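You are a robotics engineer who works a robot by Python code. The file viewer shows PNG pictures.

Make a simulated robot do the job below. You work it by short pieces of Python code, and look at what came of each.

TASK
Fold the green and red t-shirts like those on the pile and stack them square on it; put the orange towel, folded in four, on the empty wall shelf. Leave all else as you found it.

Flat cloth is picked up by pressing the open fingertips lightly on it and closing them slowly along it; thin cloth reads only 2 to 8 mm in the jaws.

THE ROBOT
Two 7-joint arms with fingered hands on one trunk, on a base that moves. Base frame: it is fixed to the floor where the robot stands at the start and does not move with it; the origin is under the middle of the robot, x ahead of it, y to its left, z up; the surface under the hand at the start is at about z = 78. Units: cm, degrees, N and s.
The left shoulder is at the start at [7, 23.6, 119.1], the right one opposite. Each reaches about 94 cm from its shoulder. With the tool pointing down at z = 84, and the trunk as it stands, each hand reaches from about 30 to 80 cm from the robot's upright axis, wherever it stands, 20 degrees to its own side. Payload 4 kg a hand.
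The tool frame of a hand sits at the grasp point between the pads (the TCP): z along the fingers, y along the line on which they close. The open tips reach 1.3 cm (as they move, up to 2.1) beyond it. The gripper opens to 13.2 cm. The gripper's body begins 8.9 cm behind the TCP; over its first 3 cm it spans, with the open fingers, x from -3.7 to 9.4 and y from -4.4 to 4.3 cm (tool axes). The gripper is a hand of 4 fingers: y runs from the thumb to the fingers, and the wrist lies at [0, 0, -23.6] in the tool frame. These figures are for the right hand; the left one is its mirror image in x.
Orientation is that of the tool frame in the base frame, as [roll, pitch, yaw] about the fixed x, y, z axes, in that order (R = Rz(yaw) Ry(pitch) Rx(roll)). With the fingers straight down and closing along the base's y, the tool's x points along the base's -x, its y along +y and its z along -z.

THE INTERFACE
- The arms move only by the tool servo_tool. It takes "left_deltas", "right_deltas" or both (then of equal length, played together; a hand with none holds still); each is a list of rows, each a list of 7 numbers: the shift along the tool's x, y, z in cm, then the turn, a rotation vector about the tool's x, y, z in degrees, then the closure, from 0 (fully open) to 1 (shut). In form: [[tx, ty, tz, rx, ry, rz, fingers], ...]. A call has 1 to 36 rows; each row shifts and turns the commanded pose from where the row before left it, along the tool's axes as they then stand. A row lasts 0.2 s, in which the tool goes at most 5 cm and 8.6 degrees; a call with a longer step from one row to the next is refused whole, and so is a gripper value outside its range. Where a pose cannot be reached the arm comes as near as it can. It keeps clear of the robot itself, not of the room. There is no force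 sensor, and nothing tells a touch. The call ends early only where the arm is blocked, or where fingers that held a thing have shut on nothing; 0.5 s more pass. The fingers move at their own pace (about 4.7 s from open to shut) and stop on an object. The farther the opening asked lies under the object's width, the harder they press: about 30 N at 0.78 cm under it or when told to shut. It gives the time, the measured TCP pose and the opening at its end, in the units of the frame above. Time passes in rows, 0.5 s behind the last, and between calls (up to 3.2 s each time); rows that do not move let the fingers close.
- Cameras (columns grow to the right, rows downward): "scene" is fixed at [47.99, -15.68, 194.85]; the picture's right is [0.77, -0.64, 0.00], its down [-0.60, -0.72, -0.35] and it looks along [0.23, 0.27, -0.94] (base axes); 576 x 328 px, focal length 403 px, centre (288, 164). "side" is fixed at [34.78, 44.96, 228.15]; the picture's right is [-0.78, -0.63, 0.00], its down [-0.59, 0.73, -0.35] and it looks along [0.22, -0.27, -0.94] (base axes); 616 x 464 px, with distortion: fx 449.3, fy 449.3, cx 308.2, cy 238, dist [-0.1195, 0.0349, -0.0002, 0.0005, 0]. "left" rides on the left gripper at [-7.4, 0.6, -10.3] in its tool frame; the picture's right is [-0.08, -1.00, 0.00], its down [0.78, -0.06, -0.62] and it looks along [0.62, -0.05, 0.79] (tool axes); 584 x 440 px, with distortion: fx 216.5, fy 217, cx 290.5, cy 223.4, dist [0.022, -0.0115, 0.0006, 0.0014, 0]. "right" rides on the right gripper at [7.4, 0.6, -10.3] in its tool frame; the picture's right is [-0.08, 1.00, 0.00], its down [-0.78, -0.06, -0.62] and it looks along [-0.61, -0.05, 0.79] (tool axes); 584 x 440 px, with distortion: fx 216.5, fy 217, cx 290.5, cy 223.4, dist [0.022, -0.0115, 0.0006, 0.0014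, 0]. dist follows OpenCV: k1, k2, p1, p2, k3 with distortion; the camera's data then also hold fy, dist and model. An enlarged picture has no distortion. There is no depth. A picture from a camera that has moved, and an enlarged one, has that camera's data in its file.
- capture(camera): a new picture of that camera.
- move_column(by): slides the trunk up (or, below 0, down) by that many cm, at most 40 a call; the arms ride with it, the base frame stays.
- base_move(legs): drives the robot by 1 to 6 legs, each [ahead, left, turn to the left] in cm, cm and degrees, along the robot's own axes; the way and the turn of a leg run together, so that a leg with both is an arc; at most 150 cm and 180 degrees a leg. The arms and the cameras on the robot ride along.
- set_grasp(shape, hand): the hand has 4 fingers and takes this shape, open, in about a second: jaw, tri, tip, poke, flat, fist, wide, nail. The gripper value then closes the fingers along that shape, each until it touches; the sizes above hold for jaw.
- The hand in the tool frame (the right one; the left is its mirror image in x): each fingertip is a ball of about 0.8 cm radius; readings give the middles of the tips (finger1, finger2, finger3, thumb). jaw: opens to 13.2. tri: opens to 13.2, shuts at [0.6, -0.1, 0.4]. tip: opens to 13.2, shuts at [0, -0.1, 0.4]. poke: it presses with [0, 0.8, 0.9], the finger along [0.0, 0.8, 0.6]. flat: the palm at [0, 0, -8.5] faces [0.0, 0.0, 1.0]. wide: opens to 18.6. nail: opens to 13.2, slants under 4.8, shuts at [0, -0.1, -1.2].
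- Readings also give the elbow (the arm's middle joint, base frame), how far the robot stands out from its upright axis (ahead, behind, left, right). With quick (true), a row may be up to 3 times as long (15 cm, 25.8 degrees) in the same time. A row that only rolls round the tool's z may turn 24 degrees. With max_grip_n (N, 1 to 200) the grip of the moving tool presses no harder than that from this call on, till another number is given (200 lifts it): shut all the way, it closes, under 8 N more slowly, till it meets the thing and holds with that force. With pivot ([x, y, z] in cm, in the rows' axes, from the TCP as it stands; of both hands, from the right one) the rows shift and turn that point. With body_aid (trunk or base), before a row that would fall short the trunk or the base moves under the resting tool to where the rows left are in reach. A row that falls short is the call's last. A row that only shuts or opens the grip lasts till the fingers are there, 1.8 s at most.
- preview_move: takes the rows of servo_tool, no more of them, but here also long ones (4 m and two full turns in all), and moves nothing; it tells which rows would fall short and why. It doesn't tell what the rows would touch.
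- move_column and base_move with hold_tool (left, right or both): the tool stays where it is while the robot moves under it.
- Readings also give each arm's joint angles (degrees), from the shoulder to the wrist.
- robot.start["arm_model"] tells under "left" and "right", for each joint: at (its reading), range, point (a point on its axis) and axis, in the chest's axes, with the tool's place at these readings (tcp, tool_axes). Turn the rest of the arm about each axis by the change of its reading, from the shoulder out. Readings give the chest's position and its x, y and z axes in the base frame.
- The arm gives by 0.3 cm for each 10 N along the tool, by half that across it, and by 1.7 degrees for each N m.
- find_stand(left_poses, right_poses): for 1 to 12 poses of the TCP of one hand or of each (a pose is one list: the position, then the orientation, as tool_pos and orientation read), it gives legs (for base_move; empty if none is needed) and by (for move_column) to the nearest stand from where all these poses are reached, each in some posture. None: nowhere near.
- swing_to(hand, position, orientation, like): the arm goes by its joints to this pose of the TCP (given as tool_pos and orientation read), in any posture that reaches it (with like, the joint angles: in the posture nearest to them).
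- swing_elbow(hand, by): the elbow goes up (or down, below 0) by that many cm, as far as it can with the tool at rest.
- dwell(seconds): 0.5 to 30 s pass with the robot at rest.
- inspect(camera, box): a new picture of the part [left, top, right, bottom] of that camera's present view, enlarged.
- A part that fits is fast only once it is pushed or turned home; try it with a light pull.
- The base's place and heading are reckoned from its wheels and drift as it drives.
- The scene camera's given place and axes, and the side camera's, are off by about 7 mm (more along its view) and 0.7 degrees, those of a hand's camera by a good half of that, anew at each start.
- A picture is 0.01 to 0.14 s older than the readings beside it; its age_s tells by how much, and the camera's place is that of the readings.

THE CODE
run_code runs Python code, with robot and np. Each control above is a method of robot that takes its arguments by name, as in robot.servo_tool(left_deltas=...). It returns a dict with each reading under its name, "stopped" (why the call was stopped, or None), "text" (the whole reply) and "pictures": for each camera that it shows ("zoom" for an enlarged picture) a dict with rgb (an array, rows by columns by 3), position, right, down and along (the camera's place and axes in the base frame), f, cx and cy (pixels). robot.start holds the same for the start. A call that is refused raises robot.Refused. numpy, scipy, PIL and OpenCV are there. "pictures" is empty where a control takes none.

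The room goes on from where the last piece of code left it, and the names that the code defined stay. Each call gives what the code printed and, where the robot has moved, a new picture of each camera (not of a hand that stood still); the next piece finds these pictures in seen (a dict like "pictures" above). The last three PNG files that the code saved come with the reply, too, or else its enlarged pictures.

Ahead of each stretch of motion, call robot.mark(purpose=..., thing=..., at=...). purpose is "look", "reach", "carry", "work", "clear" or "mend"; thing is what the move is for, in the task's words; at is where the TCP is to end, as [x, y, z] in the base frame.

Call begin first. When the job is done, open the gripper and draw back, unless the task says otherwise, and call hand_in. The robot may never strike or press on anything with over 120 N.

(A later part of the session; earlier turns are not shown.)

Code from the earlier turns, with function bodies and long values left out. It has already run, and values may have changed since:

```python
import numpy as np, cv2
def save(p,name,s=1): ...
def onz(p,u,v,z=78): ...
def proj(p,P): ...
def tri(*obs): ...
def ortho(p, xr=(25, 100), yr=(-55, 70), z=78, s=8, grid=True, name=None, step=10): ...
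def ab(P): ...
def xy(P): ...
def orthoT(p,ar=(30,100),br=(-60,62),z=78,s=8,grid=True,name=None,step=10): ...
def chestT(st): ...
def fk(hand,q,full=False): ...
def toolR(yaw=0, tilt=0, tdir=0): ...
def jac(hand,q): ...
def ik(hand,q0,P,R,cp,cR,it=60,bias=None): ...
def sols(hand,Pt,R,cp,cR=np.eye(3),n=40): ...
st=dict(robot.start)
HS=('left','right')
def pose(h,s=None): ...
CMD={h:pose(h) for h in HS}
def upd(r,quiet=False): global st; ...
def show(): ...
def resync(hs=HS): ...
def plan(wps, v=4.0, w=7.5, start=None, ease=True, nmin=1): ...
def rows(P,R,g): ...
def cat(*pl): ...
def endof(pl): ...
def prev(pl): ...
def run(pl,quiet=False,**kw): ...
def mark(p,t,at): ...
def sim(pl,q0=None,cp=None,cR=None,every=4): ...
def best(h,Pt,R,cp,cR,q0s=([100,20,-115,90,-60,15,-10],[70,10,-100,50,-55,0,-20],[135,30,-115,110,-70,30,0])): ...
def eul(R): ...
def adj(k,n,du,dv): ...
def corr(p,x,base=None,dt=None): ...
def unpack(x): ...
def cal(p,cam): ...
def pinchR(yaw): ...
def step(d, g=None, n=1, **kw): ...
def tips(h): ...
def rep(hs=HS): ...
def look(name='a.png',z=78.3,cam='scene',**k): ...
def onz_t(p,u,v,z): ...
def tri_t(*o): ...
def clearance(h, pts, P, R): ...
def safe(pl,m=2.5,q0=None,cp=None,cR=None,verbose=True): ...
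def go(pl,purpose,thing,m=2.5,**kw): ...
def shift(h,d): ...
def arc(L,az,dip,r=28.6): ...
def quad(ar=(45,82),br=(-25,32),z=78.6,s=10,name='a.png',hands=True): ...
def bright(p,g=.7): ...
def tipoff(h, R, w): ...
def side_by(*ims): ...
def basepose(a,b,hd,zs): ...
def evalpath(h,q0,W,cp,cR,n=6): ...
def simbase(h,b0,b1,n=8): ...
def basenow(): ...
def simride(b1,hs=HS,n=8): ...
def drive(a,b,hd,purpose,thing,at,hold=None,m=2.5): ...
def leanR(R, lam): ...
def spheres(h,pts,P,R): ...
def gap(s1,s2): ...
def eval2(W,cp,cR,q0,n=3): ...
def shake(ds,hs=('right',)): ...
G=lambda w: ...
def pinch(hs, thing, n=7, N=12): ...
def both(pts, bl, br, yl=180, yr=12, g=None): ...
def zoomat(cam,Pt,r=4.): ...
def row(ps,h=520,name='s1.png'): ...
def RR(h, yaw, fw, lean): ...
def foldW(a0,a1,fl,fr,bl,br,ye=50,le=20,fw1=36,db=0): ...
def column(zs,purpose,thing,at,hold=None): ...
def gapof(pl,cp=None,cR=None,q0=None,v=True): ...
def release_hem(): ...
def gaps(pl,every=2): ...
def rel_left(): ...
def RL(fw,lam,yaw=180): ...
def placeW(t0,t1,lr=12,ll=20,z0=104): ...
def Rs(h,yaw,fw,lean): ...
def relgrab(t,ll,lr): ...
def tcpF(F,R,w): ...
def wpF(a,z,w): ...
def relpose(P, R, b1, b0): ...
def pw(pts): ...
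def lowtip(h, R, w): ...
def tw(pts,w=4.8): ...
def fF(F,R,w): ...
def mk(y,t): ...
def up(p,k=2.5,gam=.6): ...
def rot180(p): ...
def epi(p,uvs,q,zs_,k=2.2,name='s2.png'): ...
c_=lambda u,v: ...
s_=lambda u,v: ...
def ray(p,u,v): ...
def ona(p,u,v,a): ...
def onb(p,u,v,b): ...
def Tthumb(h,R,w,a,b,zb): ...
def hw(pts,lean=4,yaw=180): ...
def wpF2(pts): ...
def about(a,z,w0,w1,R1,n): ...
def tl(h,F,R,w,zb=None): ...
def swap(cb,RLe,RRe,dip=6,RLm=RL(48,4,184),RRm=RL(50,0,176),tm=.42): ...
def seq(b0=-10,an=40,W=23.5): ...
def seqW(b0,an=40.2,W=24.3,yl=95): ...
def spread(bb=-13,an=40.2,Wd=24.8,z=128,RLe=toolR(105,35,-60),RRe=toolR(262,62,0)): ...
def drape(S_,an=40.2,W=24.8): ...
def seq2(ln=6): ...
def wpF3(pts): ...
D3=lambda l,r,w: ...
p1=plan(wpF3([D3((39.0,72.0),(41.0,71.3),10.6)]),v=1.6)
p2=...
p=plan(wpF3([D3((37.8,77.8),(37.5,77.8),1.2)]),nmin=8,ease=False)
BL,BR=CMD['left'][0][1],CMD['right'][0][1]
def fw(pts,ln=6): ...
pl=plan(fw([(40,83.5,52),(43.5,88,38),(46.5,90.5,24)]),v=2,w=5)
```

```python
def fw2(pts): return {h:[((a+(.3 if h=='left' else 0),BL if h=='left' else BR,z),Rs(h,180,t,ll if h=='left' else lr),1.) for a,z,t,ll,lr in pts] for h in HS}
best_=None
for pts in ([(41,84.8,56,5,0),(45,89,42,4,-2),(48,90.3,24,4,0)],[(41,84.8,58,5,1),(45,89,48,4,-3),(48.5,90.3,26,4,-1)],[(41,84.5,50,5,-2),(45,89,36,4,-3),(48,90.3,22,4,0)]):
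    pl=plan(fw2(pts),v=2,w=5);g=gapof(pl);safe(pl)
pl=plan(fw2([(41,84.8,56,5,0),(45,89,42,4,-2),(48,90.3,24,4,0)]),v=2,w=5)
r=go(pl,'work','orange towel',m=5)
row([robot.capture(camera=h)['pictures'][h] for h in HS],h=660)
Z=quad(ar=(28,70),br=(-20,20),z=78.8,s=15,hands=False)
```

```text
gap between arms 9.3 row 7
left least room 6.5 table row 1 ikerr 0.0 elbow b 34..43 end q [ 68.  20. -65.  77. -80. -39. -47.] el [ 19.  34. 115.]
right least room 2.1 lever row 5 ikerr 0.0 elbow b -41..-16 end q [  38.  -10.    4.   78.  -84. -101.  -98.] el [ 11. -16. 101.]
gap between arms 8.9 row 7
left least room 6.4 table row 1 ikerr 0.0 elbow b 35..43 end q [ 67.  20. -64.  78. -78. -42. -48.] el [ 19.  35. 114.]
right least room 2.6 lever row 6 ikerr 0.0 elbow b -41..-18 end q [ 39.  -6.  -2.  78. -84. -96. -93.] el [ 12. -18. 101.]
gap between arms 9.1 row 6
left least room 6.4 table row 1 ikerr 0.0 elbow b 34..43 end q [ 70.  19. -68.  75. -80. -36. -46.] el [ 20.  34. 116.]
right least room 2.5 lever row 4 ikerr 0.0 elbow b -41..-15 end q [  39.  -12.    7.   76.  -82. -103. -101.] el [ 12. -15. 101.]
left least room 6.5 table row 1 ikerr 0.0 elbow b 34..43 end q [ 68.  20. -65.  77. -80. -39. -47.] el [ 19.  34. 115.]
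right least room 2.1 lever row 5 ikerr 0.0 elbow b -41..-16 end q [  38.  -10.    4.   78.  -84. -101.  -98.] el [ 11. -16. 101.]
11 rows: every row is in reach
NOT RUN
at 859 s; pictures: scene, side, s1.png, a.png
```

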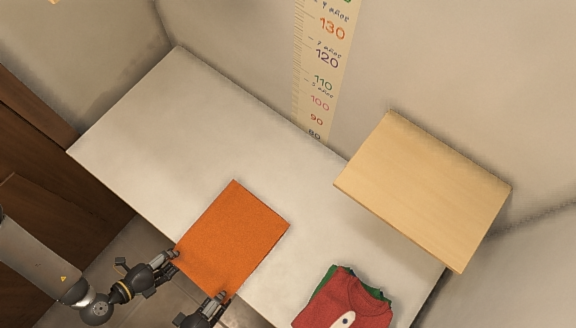

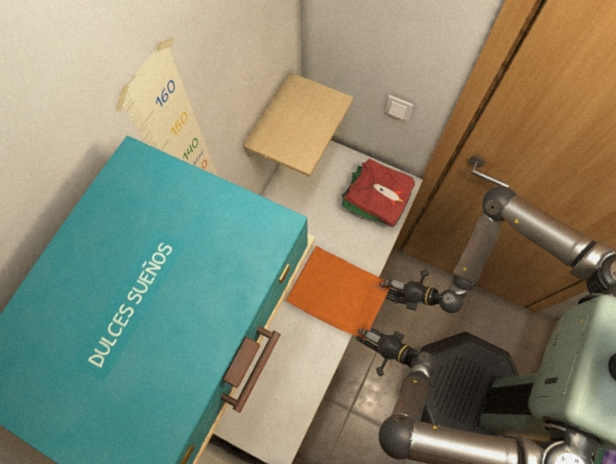

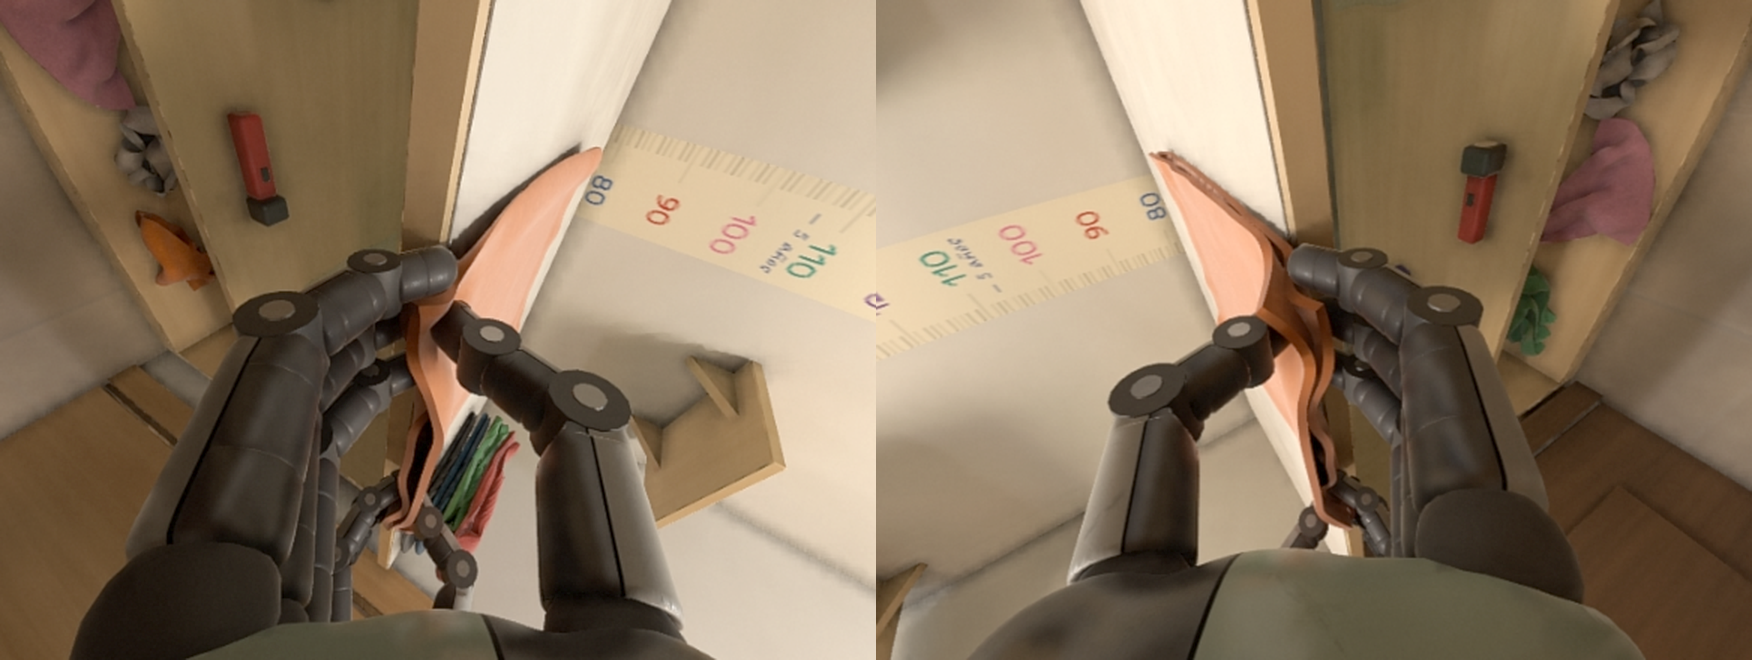

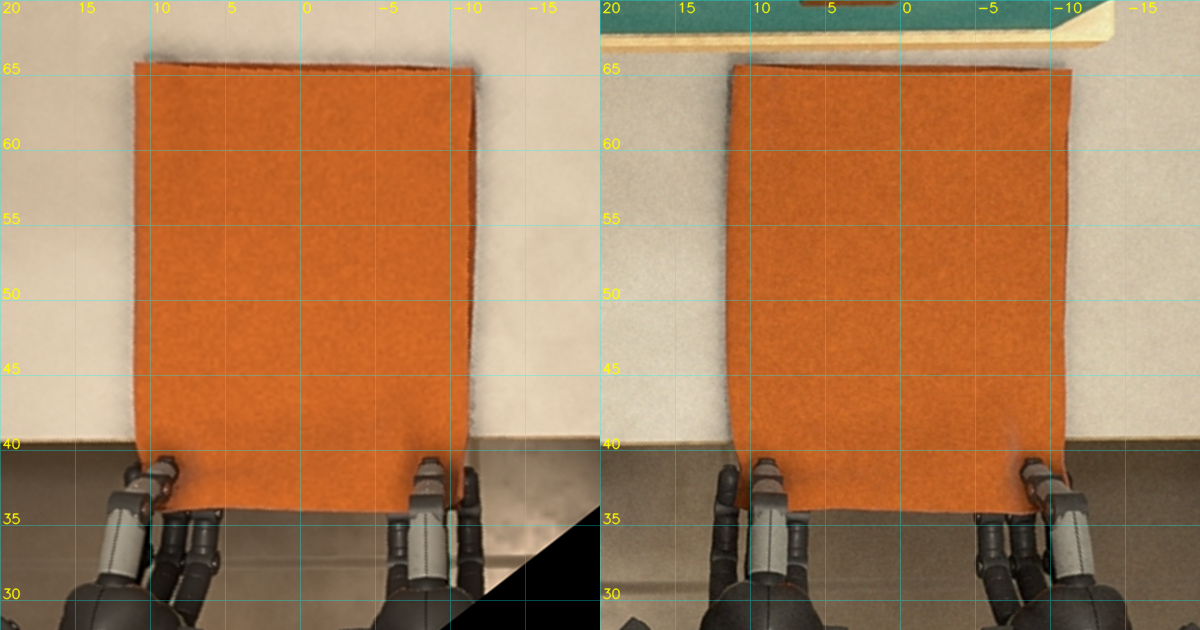

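```python
for pts in ([(41,84.8,56,7,8),(45,89,42,8,10),(48,90.3,24,8,10)],[(41,84.8,58,8,10),(45,89,48,10,14),(48,90.3,26,10,14)],[(41,84.8,62,7,6),(45,89,56,8,8),(48,90.3,30,8,10)],[(41,84.5,48,7,7),(45,89,34,8,9),(48,90.3,22,8,9)]):
    pl=plan(fw2(pts),v=2,w=5);print(pts);safe(pl);sim({'right':pl['right']},every=2)
```

```text
[(41, 84.8, 56, 7, 8), (45, 89, 42, 8, 10), (48, 90.3, 24, 8, 10)]
left least room 6.4 table row 1 ikerr 0.0 elbow b 36..43 end q [ 75.  25. -78.  81. -70. -28. -43.] el [ 20.  37. 118.]
right least room 6.2 lever row 5 ikerr 0.0 elbow b -43..-36 end q [ 79.  31. -86.  85. -64. -22. -43.] el [ 19. -37. 120.]
right 2 [39. -9. 82.] q [  77.   32. -135.  109.   27.  -67.  -75.] el [ 17. -38. 117.] wr [ 18. -18.  97.] err 0.0
right 4 [41. -9. 85.] q [  75.   39. -119.  111.    5.  -61.  -70.] el [ 15. -42. 117.] wr [ 21. -19. 102.] err 0.0
right 6 [44. -9. 88.] q [ 72.  41. -96. 108. -34. -51. -51.] el [ 14. -42. 117.] wr [ 27. -18. 110.] err 0.0
right 8 [46. -9. 90.] q [ 75.  37. -89. 100. -52. -37. -43.] el [ 16. -41. 118.] wr [ 32. -17. 115.] err 0.0
right 10 [48. -9. 90.] q [ 78.  32. -86.  88. -62. -25. -42.] el [ 18. -38. 120.] wr [ 36. -16. 118.] err 0.0
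right 11 [48. -9. 90.] q [ 79.  31. -86.  85. -64. -22. -43.] el [ 19. -37. 120.] wr [ 37. -16. 119.] err 0.0
[(41, 84.8, 58, 8, 10), (45, 89, 48, 10, 14), (48, 90.3, 26, 10, 14)]
left least room 6.4 table row 1 ikerr 0.0 elbow b 35..43 end q [ 78.  27. -86.  85. -63. -25. -41.] el [ 19.  38. 120.]
right least room 6.1 rightwall row 6 ikerr 0.0 elbow b -43..-36 end q [ 86.  34. -98.  89. -52. -16. -39.] el [ 18. -39. 123.]
right 2 [39. -9. 82.] q [  78.   30. -139.  108.   31.  -66.  -76.] el [ 18. -38. 117.] wr [ 17. -19.  96.] err 0.0
right 4 [41. -9. 85.] q [  79.   37. -129.  111.   17.  -61.  -71.] el [ 16. -41. 118.] wr [ 20. -20. 100.] err 0.0
right 6 [44. -9. 88.] q [  78.   42. -111.  110.  -14.  -51.  -56.] el [ 14. -43. 119.] wr [ 25. -20. 107.] err 0.0
right 8 [46. -9. 89.] q [  81.   41. -103.  105.  -33.  -39.  -45.] el [ 15. -42. 121.] wr [ 29. -19. 112.] err 0.0
right 10 [47. -9. 90.] q [  84.   37. -100.   97.  -46.  -26.  -40.] el [ 17. -41. 122.] wr [ 33. -18. 116.] err 0.0
right 12 [48. -9. 90.] q [ 86.  34. -98.  89. -52. -16. -39.] el [ 18. -39. 123.] wr [ 36. -18. 118.] err 0.0
[(41, 84.8, 62, 7, 6), (45, 89, 56, 8, 8), (48, 90.3, 30, 8, 10)]
left least room 6.4 table row 1 ikerr 0.0 elbow b 35..43 end q [ 75.  28. -83.  87. -64. -33. -42.] el [ 19.  38. 118.]
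right least room 6.7 lever row 8 ikerr 0.0 elbow b -42..-35 end q [ 76.  33. -85.  91. -60. -29. -44.] el [ 17. -39. 119.]
right 2 [39. -9. 82.] q [  79.   27. -142.  107.   36.  -70.  -77.] el [ 18. -36. 117.] wr [ 17. -18.  95.] err 0.0
right 4 [41. -9. 85.] q [  81.   31. -136.  109.   29.  -68.  -77.] el [ 18. -38. 119.] wr [ 19. -18.  98.] err 0.0
right 6 [44. -9. 88.] q [  76.   40. -115.  110.    2.  -62.  -70.] el [ 15. -42. 118.] wr [ 22. -18. 104.] err 0.0
right 8 [46. -9. 89.] q [ 72.  41. -98. 107. -25. -55. -58.] el [ 14. -42. 117.] wr [ 26. -18. 109.] err 0.0
right 10 [47. -9. 90.] q [ 73.  38. -89. 101. -46. -44. -48.] el [ 16. -41. 117.] wr [ 31. -17. 113.] err 0.0
right 12 [48. -9. 90.] q [ 76.  34. -85.  93. -57. -32. -44.] el [ 17. -39. 119.] wr [ 34. -17. 117.] err 0.0
right 13 [48. -9. 90.] q [ 76.  33. -85.  91. -60. -29. -44.] el [ 17. -39. 119.] wr [ 35. -17. 117.] err 0.0
[(41, 84.5, 48, 7, 7), (45, 89, 34, 8, 9), (48, 90.3, 22, 8, 9)]
left least room 6.4 table row 1 ikerr 0.0 elbow b 36..43 end q [ 75.  24. -77.  78. -72. -27. -44.] el [ 20.  36. 118.]
right least room 4.2 lever row 4 ikerr 0.0 elbow b -43..-36 end q [ 75.  29. -78.  82. -70. -24. -46.] el [ 19. -36. 118.]
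right 2 [39. -9. 82.] q [  73.   36. -124.  110.   13.  -65.  -73.] el [ 15. -40. 115.] wr [ 19. -18.  98.] err 0.0
right 4 [41. -9. 85.] q [ 66.  41. -97. 110. -25. -58. -59.] el [ 13. -43. 114.] wr [ 24. -18. 106.] err 0.0
right 6 [44. -9. 88.] q [ 67.  38. -84. 104. -52. -46. -46.] el [ 15. -41. 115.] wr [ 29. -17. 112.] err 0.0
right 8 [46. -9. 90.] q [ 72.  34. -79.  93. -64. -33. -43.] el [ 17. -39. 117.] wr [ 34. -17. 117.] err 0.0
right 10 [48. -9. 90.] q [ 75.  29. -78.  82. -70. -24. -46.] el [ 19. -36. 118.] wr [ 39. -16. 119.] err 0.0
at 859 s; pictures: none, as the robot has not moved
```

```python
pl=plan(fw2([(41,84.8,58,7,9),(45,89,48,9,12),(48,90.2,22,9,12)]),v=2,w=5.5)
r=go(pl,'work','orange towel',m=5)
row([robot.capture(camera=h)['pictures'][h] for h in HS],h=660)
b0=basenow()
for da in (9,11,13):
    cp,cR=basepose(b0[0]+da,b0[1],b0[2],b0[3]);q0={h:np.array(st[h+'_joint angles'],float) for h in HS}
    for tl_ in (0,-8):
        W={h:[(P,R) for P,R,g in v] for h,v in fw2([(48+da,90.2,22,9,12),(60.5,85.5,5,8,10),(62,81.5,tl_,7,8)]).items()}
        o=eval2(W,cp,cR,q0);print(da,tl_,o[0],round(o[1],2),o[3]['left'].round(0),o[3]['right'].round(0))
```

```text
left least room 6.4 table row 1 ikerr 0.0 elbow b 36..43 end q [ 77.  25. -80.  79. -69. -24. -43.] el [ 20.  37. 119.]
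right least room 6.3 rightwall row 6 ikerr 0.0 elbow b -43..-36 end q [ 84.  31. -93.  84. -60. -15. -41.] el [ 19. -37. 122.]
12 rows: every row is in reach
left P [48.22  9.41 90.2 ] cmd [48.3   9.13 90.2 ] z [ 0.37 -0.16 -0.92] y [-0.93 -0.03 -0.37] w 0.09 q [ 78.  25. -83.  81. -68. -23. -42.] el [ 20.  37. 120.]
right P [47.85 -8.7  90.27] cmd [48.   -8.99 90.2 ] z [ 0.37  0.2  -0.91] y [-0.93  0.04 -0.37] w 0.35 q [ 80.  32. -87.  85. -63. -18. -42.] el [ 18. -37. 121.]
t 862.2 chest [-18.85, -2.12, 125.98] base [-19.55, -2.02, 11.7] out [71.0, 29.0, 43.0, 46.0]
9 0 (np.float64(6.9221445499325736), 'table') 1.58 [  77.  -13. -147.    7.  -50.   55.  -40.] [  81.   -8. -147.   16.  -45.   54.  -37.]
9 -8 (np.float64(6.8445419896821615), 'table') 5.57 [  88.   -5. -147.   32.  -33.   57.  -20.] [  88.   -3. -147.   31.  -35.   57.  -24.]
11 0 (np.float64(6.9221445499325736), 'table') 0.02 [  81.  -11. -147.   17.  -48.   52.  -36.] [  81.   -7. -138.   17.  -56.   46.  -48.]
11 -8 (np.float64(6.8445419896821615), 'table') 3.97 [  82.  -11. -147.   17.  -48.   61.  -34.] [  88.   -3. -147.   34.  -38.   55.  -27.]
13 0 (np.float64(6.568620989862371), 'wallshelf') 0.02 [  81.   -8. -123.   16.  -66.   33.  -55.] [  79.   -2. -106.   17.  -72.   18.  -67.]
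13 -8 (np.float64(6.371167672701848), 'wallshelf') 2.14 [  83.  -10. -147.   20.  -50.   59.  -36.] [  88.   -3. -147.   33.  -42.   55.  -31.]
at 862 s; pictures: scene, right, left, side, s1.png
```

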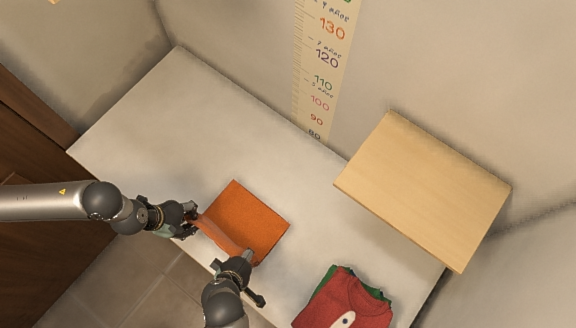

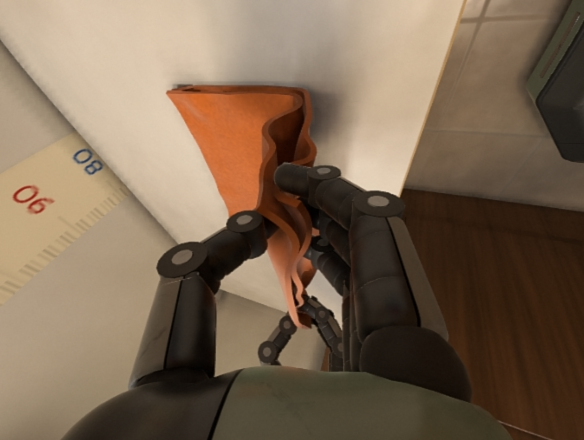

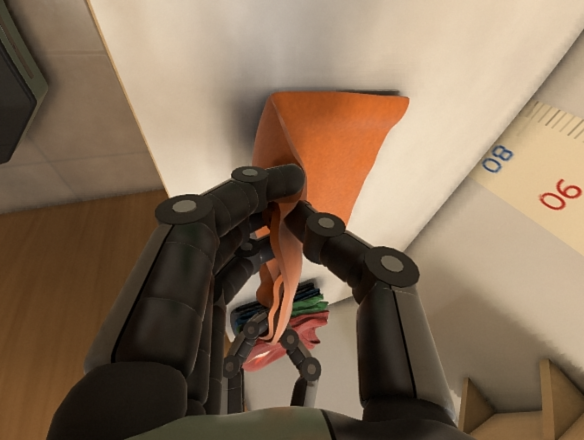

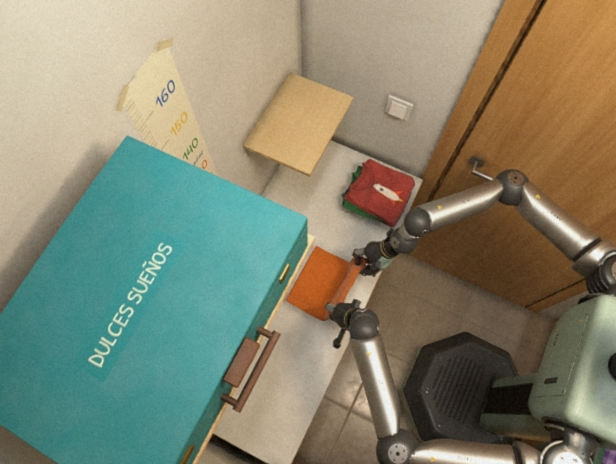

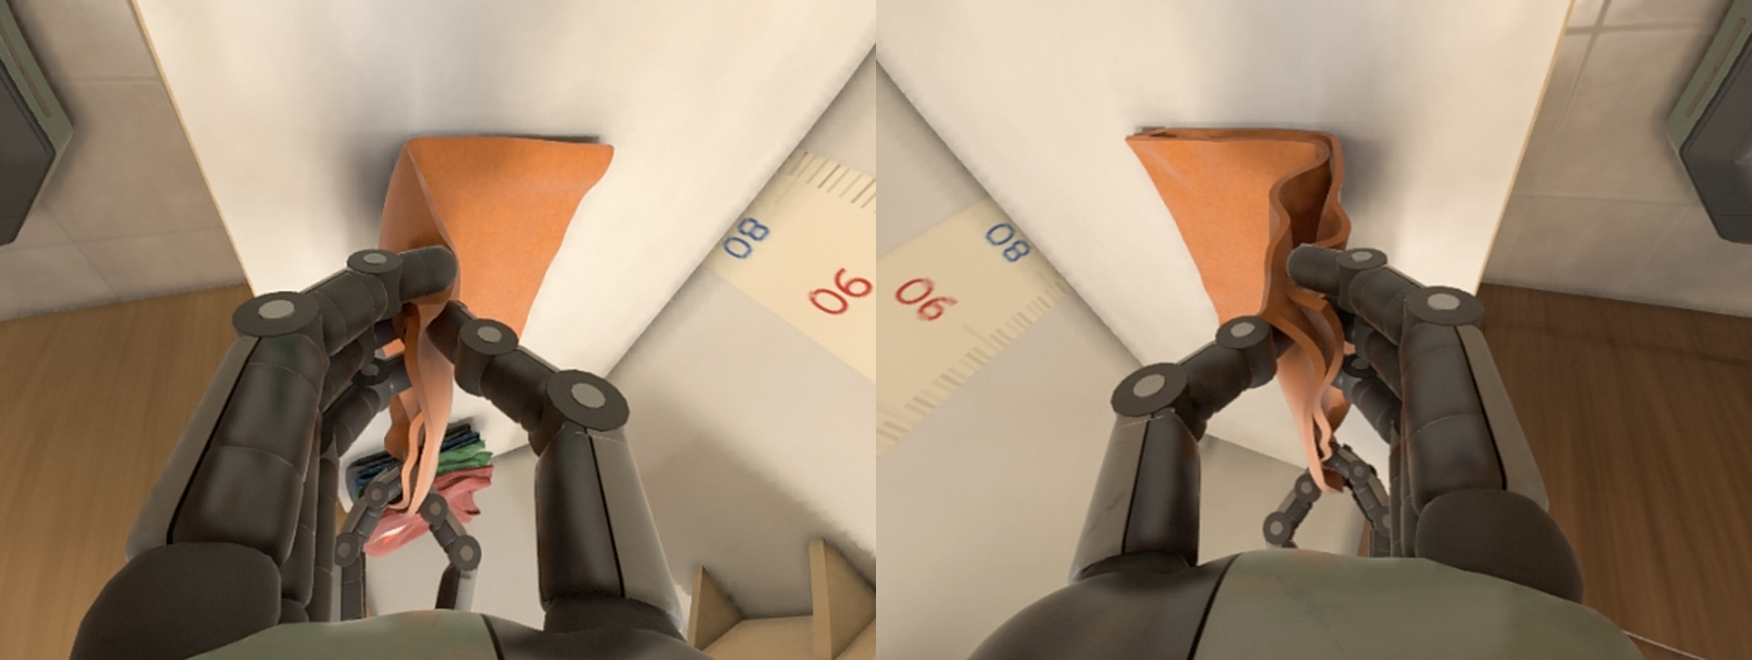

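```python
def held_q(b1):
    q={}
    for h in HS:
        qq=np.array(st[h+'_joint angles'],float);P,R=pose(h)
        for t in np.linspace(0,1,9)[1:]:
            cp,cR=basepose(*(b0*(1-t)+np.array(b1)*t));qq,e,pts=ik(h,qq,xy(P),R,cp,cR)
        q[h]=qq
    return q
for ba,bb in ((-4,2),(-2,2),(-2,5),(0,5)):
    B1=np.array([ba,bb,0,126]);print(ba,bb);simbase('left',b0,B1);simbase('right',b0,B1);cp,cR=basepose(*B1)
    W={h:[(P,R) for P,R,g in v] for h,v in fw2([(48,90.2,22,9,12),(55,89,8,8,10),(60.5,85.5,0,8,10),(62,81.5,-6,7,8),(56,88,20,7,8),(49,83,38,7,8),(51,80.5,38,7,8)]).items()}
    o=eval2(W,cp,cR,held_q(B1));print('   ',o[0],round(o[1],2),o[3]['left'].round(0),o[3]['right'].round(0))
```

```text
-4 2
left held: room 8.2 knob1 err 0.0 [ 74.  34. -83. 115. -79. -32. -16.] [ 32.  42. 118.]
right held: room 6.6 rightwall err 0.0 [ 77.  42. -88. 119. -70. -29. -21.] [ 30. -43. 120.]
    (np.float64(2.082937848633404), 'wallshelf') 18.79 [  73.  -23. -100.    2.  -77.  -10.  -58.] [ 75. -17. -90.   2. -81. -15. -66.]
-2 2
left held: room 8.0 knob1 err 0.0 [ 74.  35. -84. 118. -80. -33. -12.] [ 34.  42. 118.]
right held: room 6.2 rightwall err 0.0 [ 77.  43. -88. 122. -71. -30. -17.] [ 32. -43. 120.]
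    (np.float64(3.4791375975016052), 'wallshelf') 0.02 [ 60.  36. -94. 112. -42. -61. -44.] [  66.   42. -103.  115.  -33.  -57.  -46.]
-2 5
left held: room 7.9 knob1 err 0.0 [ 75.  29. -84. 116. -82. -34.  -8.] [ 36.  43. 118.]
right held: room 6.7 rightwall err 0.0 [ 77.  48. -88. 124. -69. -29. -22.] [ 30. -43. 120.]
    (np.float64(3.424945616636913), 'wallshelf') 0.02 [ 58.  31. -91. 109. -47. -63. -41.] [  64.   48. -101.  117.  -29.  -55.  -53.]
0 5
left held: room 7.9 knob1 err 0.0 [ 74.  29. -85. 120. -84. -35.  -4.] [ 38.  42. 118.]
right held: room 6.3 rightwall err 0.0 [ 76.  49. -88. 128. -70. -30. -19.] [ 31. -43. 120.]
    (np.float64(2.9502992257181635), 'wallshelf') 0.02 [  67.   29. -102.  112.  -50.  -62.  -27.] [  64.   49. -104.  120.  -27.  -57.  -53.]
at 862 s; pictures: none, as the robot has not moved
```

```python
ok=drive(-2,3,0,'work','orange towel',pose('left')[0],hold='both');show()
Z=quad(ar=(40,72),br=(-18,18),z=78.8,s=18,hands=True)
BL,BR=CMD['left'][0][1],CMD['right'][0][1];print(BL,BR)
pl=plan(fw2([(54,89.3,10,8,9),(59,86,3,7,6),(61,82.3,0,6,4)]),v=1.8,w=5);gapof(pl);safe(pl);prev(pl)
```

```text
left held: room 8.0 knob1 err 0.0 [ 74.  33. -84. 118. -81. -33. -11.] [ 35.  43. 118.]
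right held: room 6.4 rightwall err 0.0 [ 77.  45. -88. 123. -71. -30. -19.] [ 31. -43. 120.]
base [ -1.86   2.68   0.1  126.01]
left P [48.09  9.52 90.17] cmd [48.09  9.52 90.17] z [ 0.38 -0.15 -0.91] y [-0.93 -0.03 -0.38] w 0.09 q [ 75.  32. -85. 119. -81. -34.  -9.] el [ 35.  42. 118.]
right P [47.75 -8.64 90.24] cmd [47.75 -8.64 90.24] z [ 0.37  0.2  -0.91] y [-0.93  0.03 -0.37] w 0.35 q [ 77.  45. -88. 124. -71. -30. -18.] el [ 31. -43. 120.]
t 866.7 chest [-2.12, 2.49, 126.01] base [-2.37, 2.24, 12.0] out [54.0, 29.0, 46.0, 53.0]
9.518981063973168 -8.642837544299033
gap between arms 11.2 row 11
left least room 7.8 table row 11 ikerr 0.0 elbow b 29..42 end q [ 77.  10. -89.  51. -77.  -4. -50.] el [ 39.  29. 118.]
right least room 6.7 wallshelf row 11 ikerr 0.0 elbow b -42..-27 end q [ 80.  16. -95.  57. -75.  -1. -48.] el [ 39. -27. 120.]
11 rows: every row is in reach
at 867 s; pictures: scene, side, a.png
```

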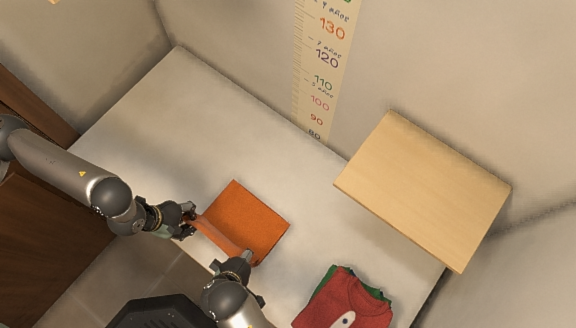

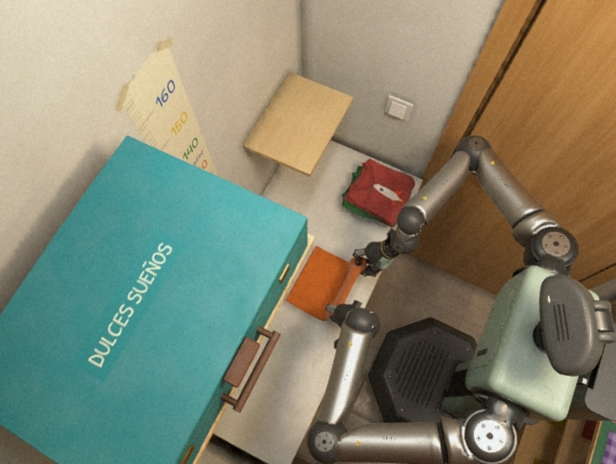

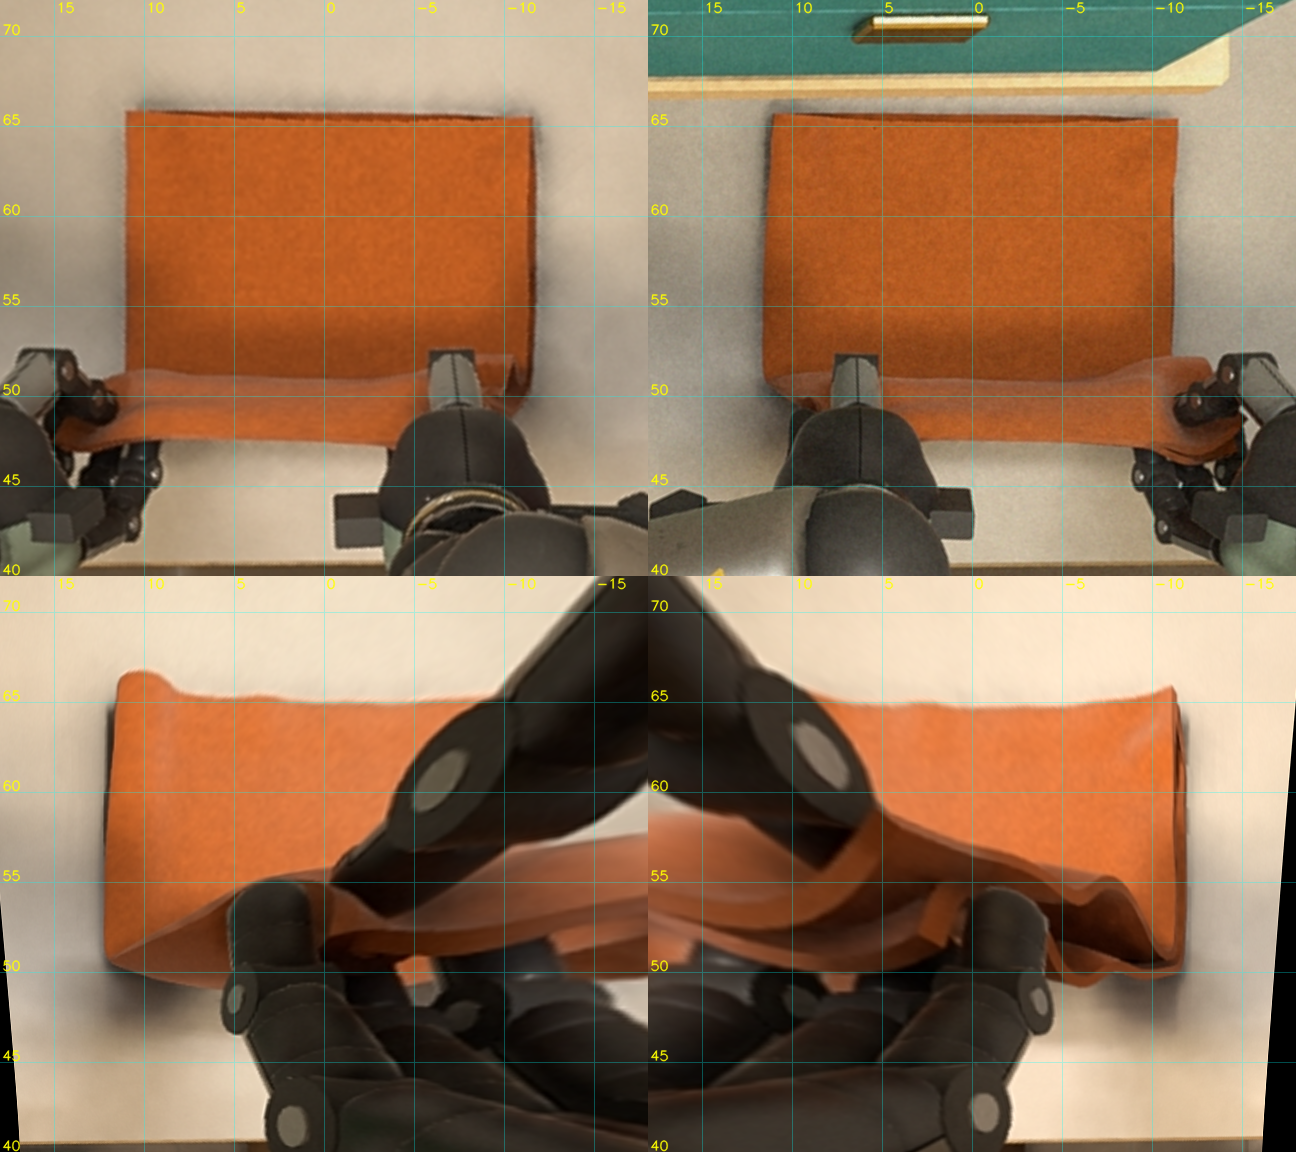

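```python
r=go(pl,'work','orange towel',m=5)
Z=quad(ar=(40,72),br=(-18,18),z=79.3,s=18,hands=False)
row([zoomat('left',(58,9,80),10),zoomat('right',(58,-9,80),10)],h=700)
```

```text
left least room 7.8 table row 11 ikerr 0.0 elbow b 29..42 end q [ 77.  10. -89.  51. -77.  -4. -50.] el [ 39.  29. 118.]
right least room 6.7 wallshelf row 11 ikerr 0.0 elbow b -42..-27 end q [ 80.  16. -95.  57. -75.  -1. -48.] el [ 39. -27. 120.]
11 rows: every row is in reach
left P [61.39  9.5  82.33] cmd [61.3   9.52 82.3 ] z [ 0.   -0.1  -0.99] y [-1. -0. -0.] w 0.09 q [  82.   10. -100.   56.  -72.    4.  -44.] el [ 39.  30. 121.]
right P [61.08 -8.65 82.31] cmd [61.   -8.64 82.3 ] z [ 0.    0.07 -1.  ] y [-1.  0. -0.] w 0.35 q [  83.   17. -102.   61.  -71.    4.  -44.] el [ 39. -28. 121.]
t 869.4 chest [-1.97, 2.51, 126.08] base [-2.38, 2.24, 12.0] out [69.0, 29.0, 35.0, 38.0]
at 869 s; pictures: scene, right, left, side, a.png, s1.png
```

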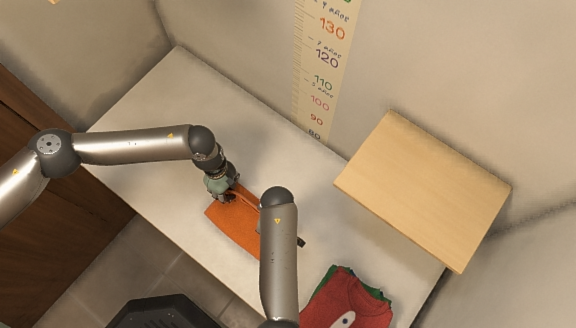

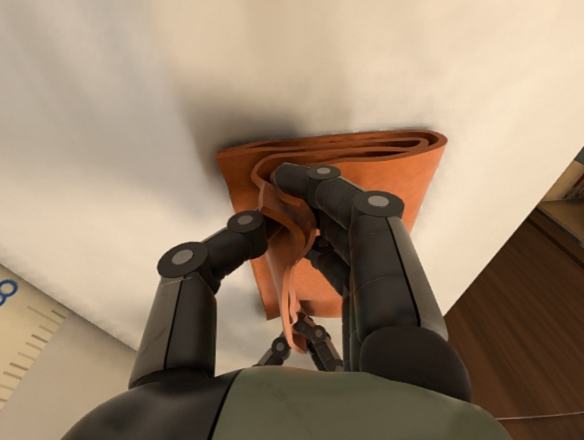

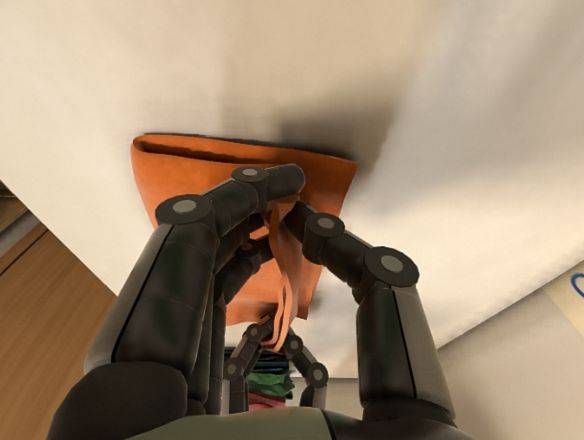

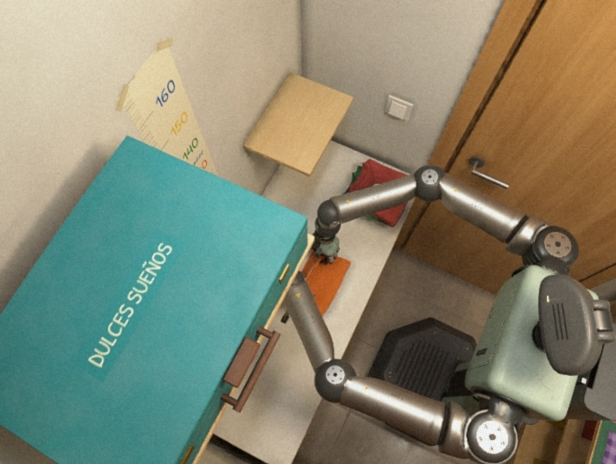

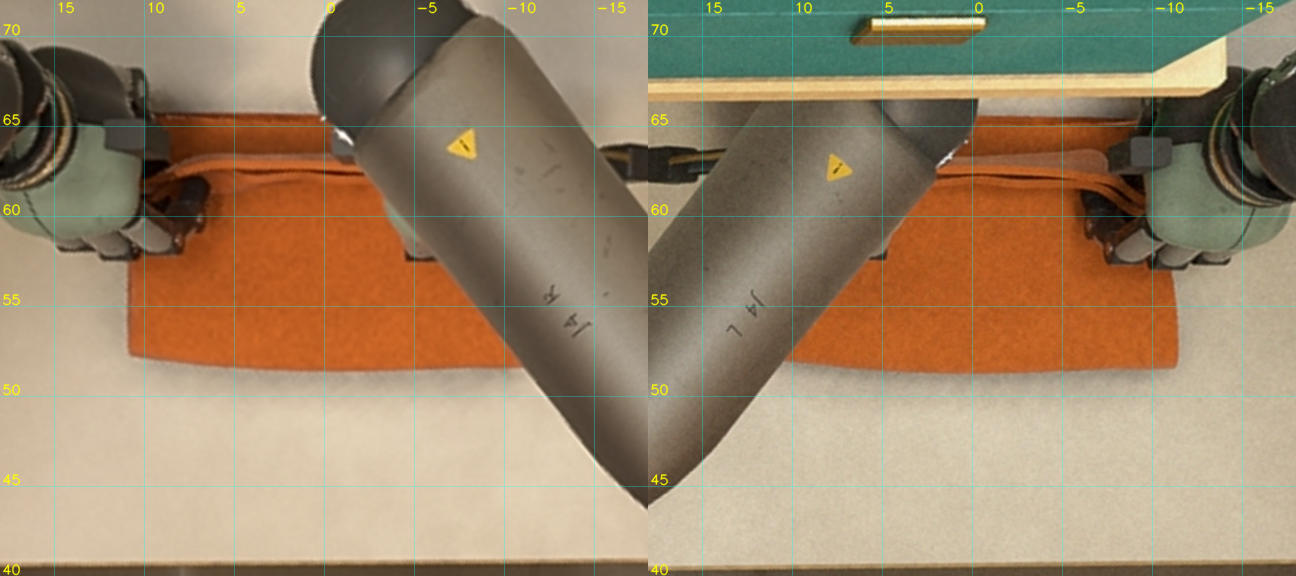

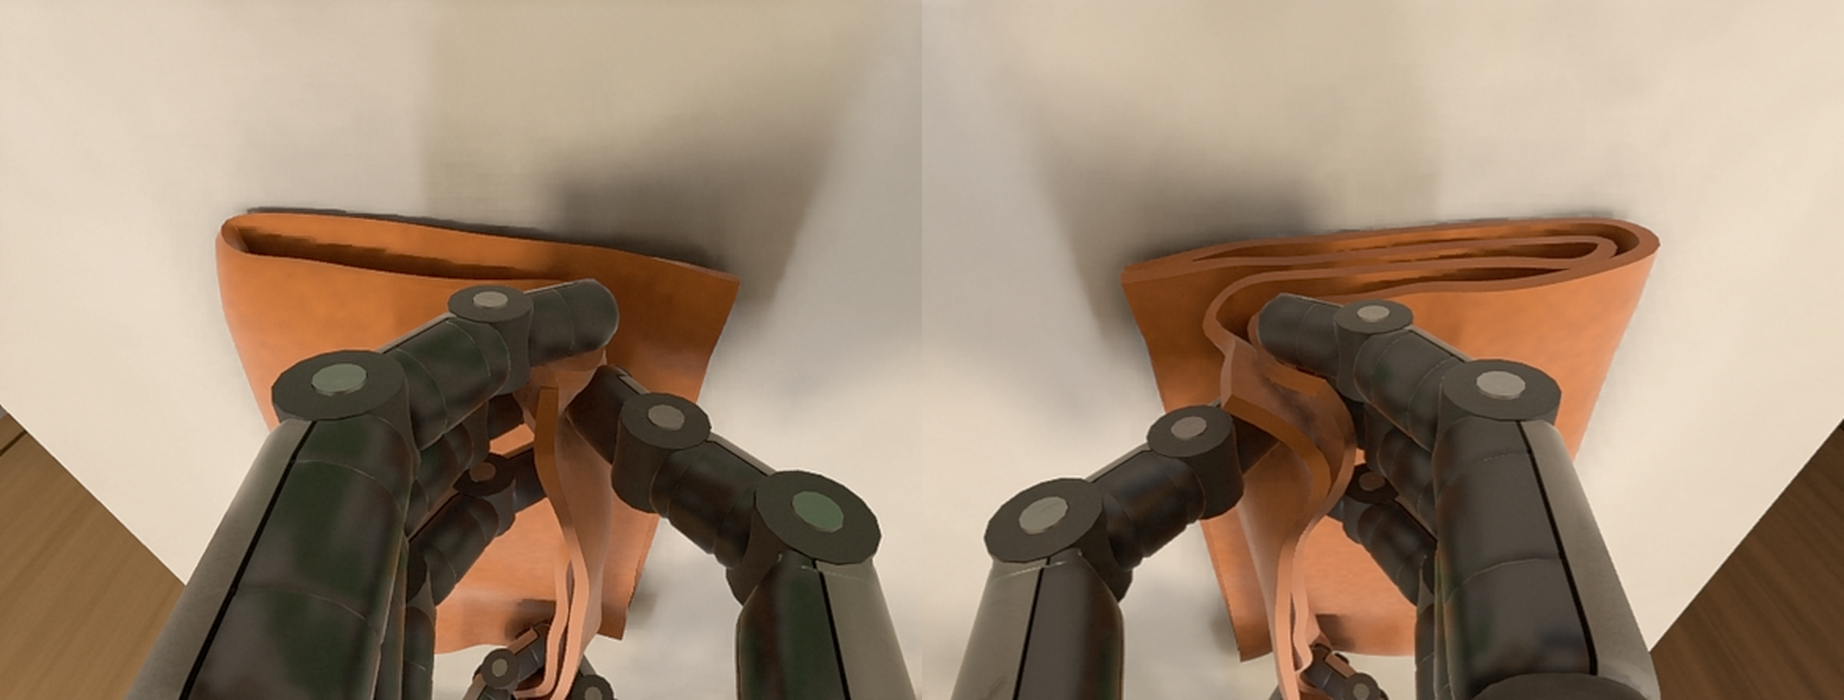

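```python
F0={h:tips(h)[1] for h in HS};print(F0)
B={'left':7.4,'right':-6.8}
wp={h:[] for h in HS}
for h in HS:
    for t,w,dz in ((5,2.6,0.0),(12,5.0,.3)):
        R=Rs(h,180,t,6);wp[h].append((tcpF(F0[h]+[0,0,dz],R,w),R,G(w)))
p1=plan(wp,nmin=9,ease=False)
wp={h:[] for h in HS}
for h in HS:
    for a,z,t,w,u in ((58.5,85,18,5.3,.2),(52,85,30,5.6,.8),(48.3,81,38,5.8,1)):
        R=Rs(h,180,t,6);wp[h].append((tcpF((a,F0[h][1]*(1-u)+B[h]*u,z),R,w),R,G(w)))
p2=plan(wp,v=2,w=5,start=endof(p1));p=cat(p1,p2);gapof(p)
r=go(p,'reach','orange towel',m=4)
Z=quad(ar=(40,72),br=(-18,18),z=80,s=18,hands=False)
zl=zoomat('left',(55,8,80),9);zr=zoomat('right',(55,-8,80),9);row([zl,zr],h=700);print(tips('left').round(1),tips('right').round(1))
```

```text
{'left': array([60.03,  9.44, 81.56]), 'right': array([59.8 , -8.56, 81.59])}
gap between arms 7.7 row 19
left least room 7.4 table row 19 ikerr 0.0 elbow b 30..39 end q [  77.   26. -107.  113.  -59.  -56.  -13.] el [ 37.  39. 118.]
right least room 7.4 table row 19 ikerr 0.0 elbow b -39..-28 end q [  77.   36. -109.  118.  -50.  -56.  -23.] el [ 34. -39. 118.]
19 rows: every row is in reach
left P [50.89  7.62 83.69] cmd [50.89  7.57 83.65] z [ 0.62 -0.1  -0.78] y [-0.79 -0.03 -0.62] w 5.68 q [  78.   25. -107.  114.  -60.  -57.  -12.] el [ 37.  39. 118.]
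right P [50.88 -7.   83.6 ] cmd [50.89 -6.97 83.65] z [ 0.61  0.1  -0.78] y [-0.79  0.03 -0.61] w 5.66 q [  77.   36. -108.  118.  -50.  -56.  -24.] el [ 34. -39. 118.]
t 873.5 chest [-2.09, 2.45, 125.98] base [-2.38, 2.24, 12.0] out [57.0, 29.0, 43.0, 49.0]
[[48.4  9.7 80.9]
 [48.2  7.5 81. ]
 [48.2  5.2 81.3]
 [54.1  7.7 85.7]] [[48.3 -9.1 80.8]
 [48.3 -6.8 81. ]
 [48.2 -4.6 81.3]
 [54.1 -7.1 85.6]]
at 874 s; pictures: scene, right, left, side, a.png, s1.png
```

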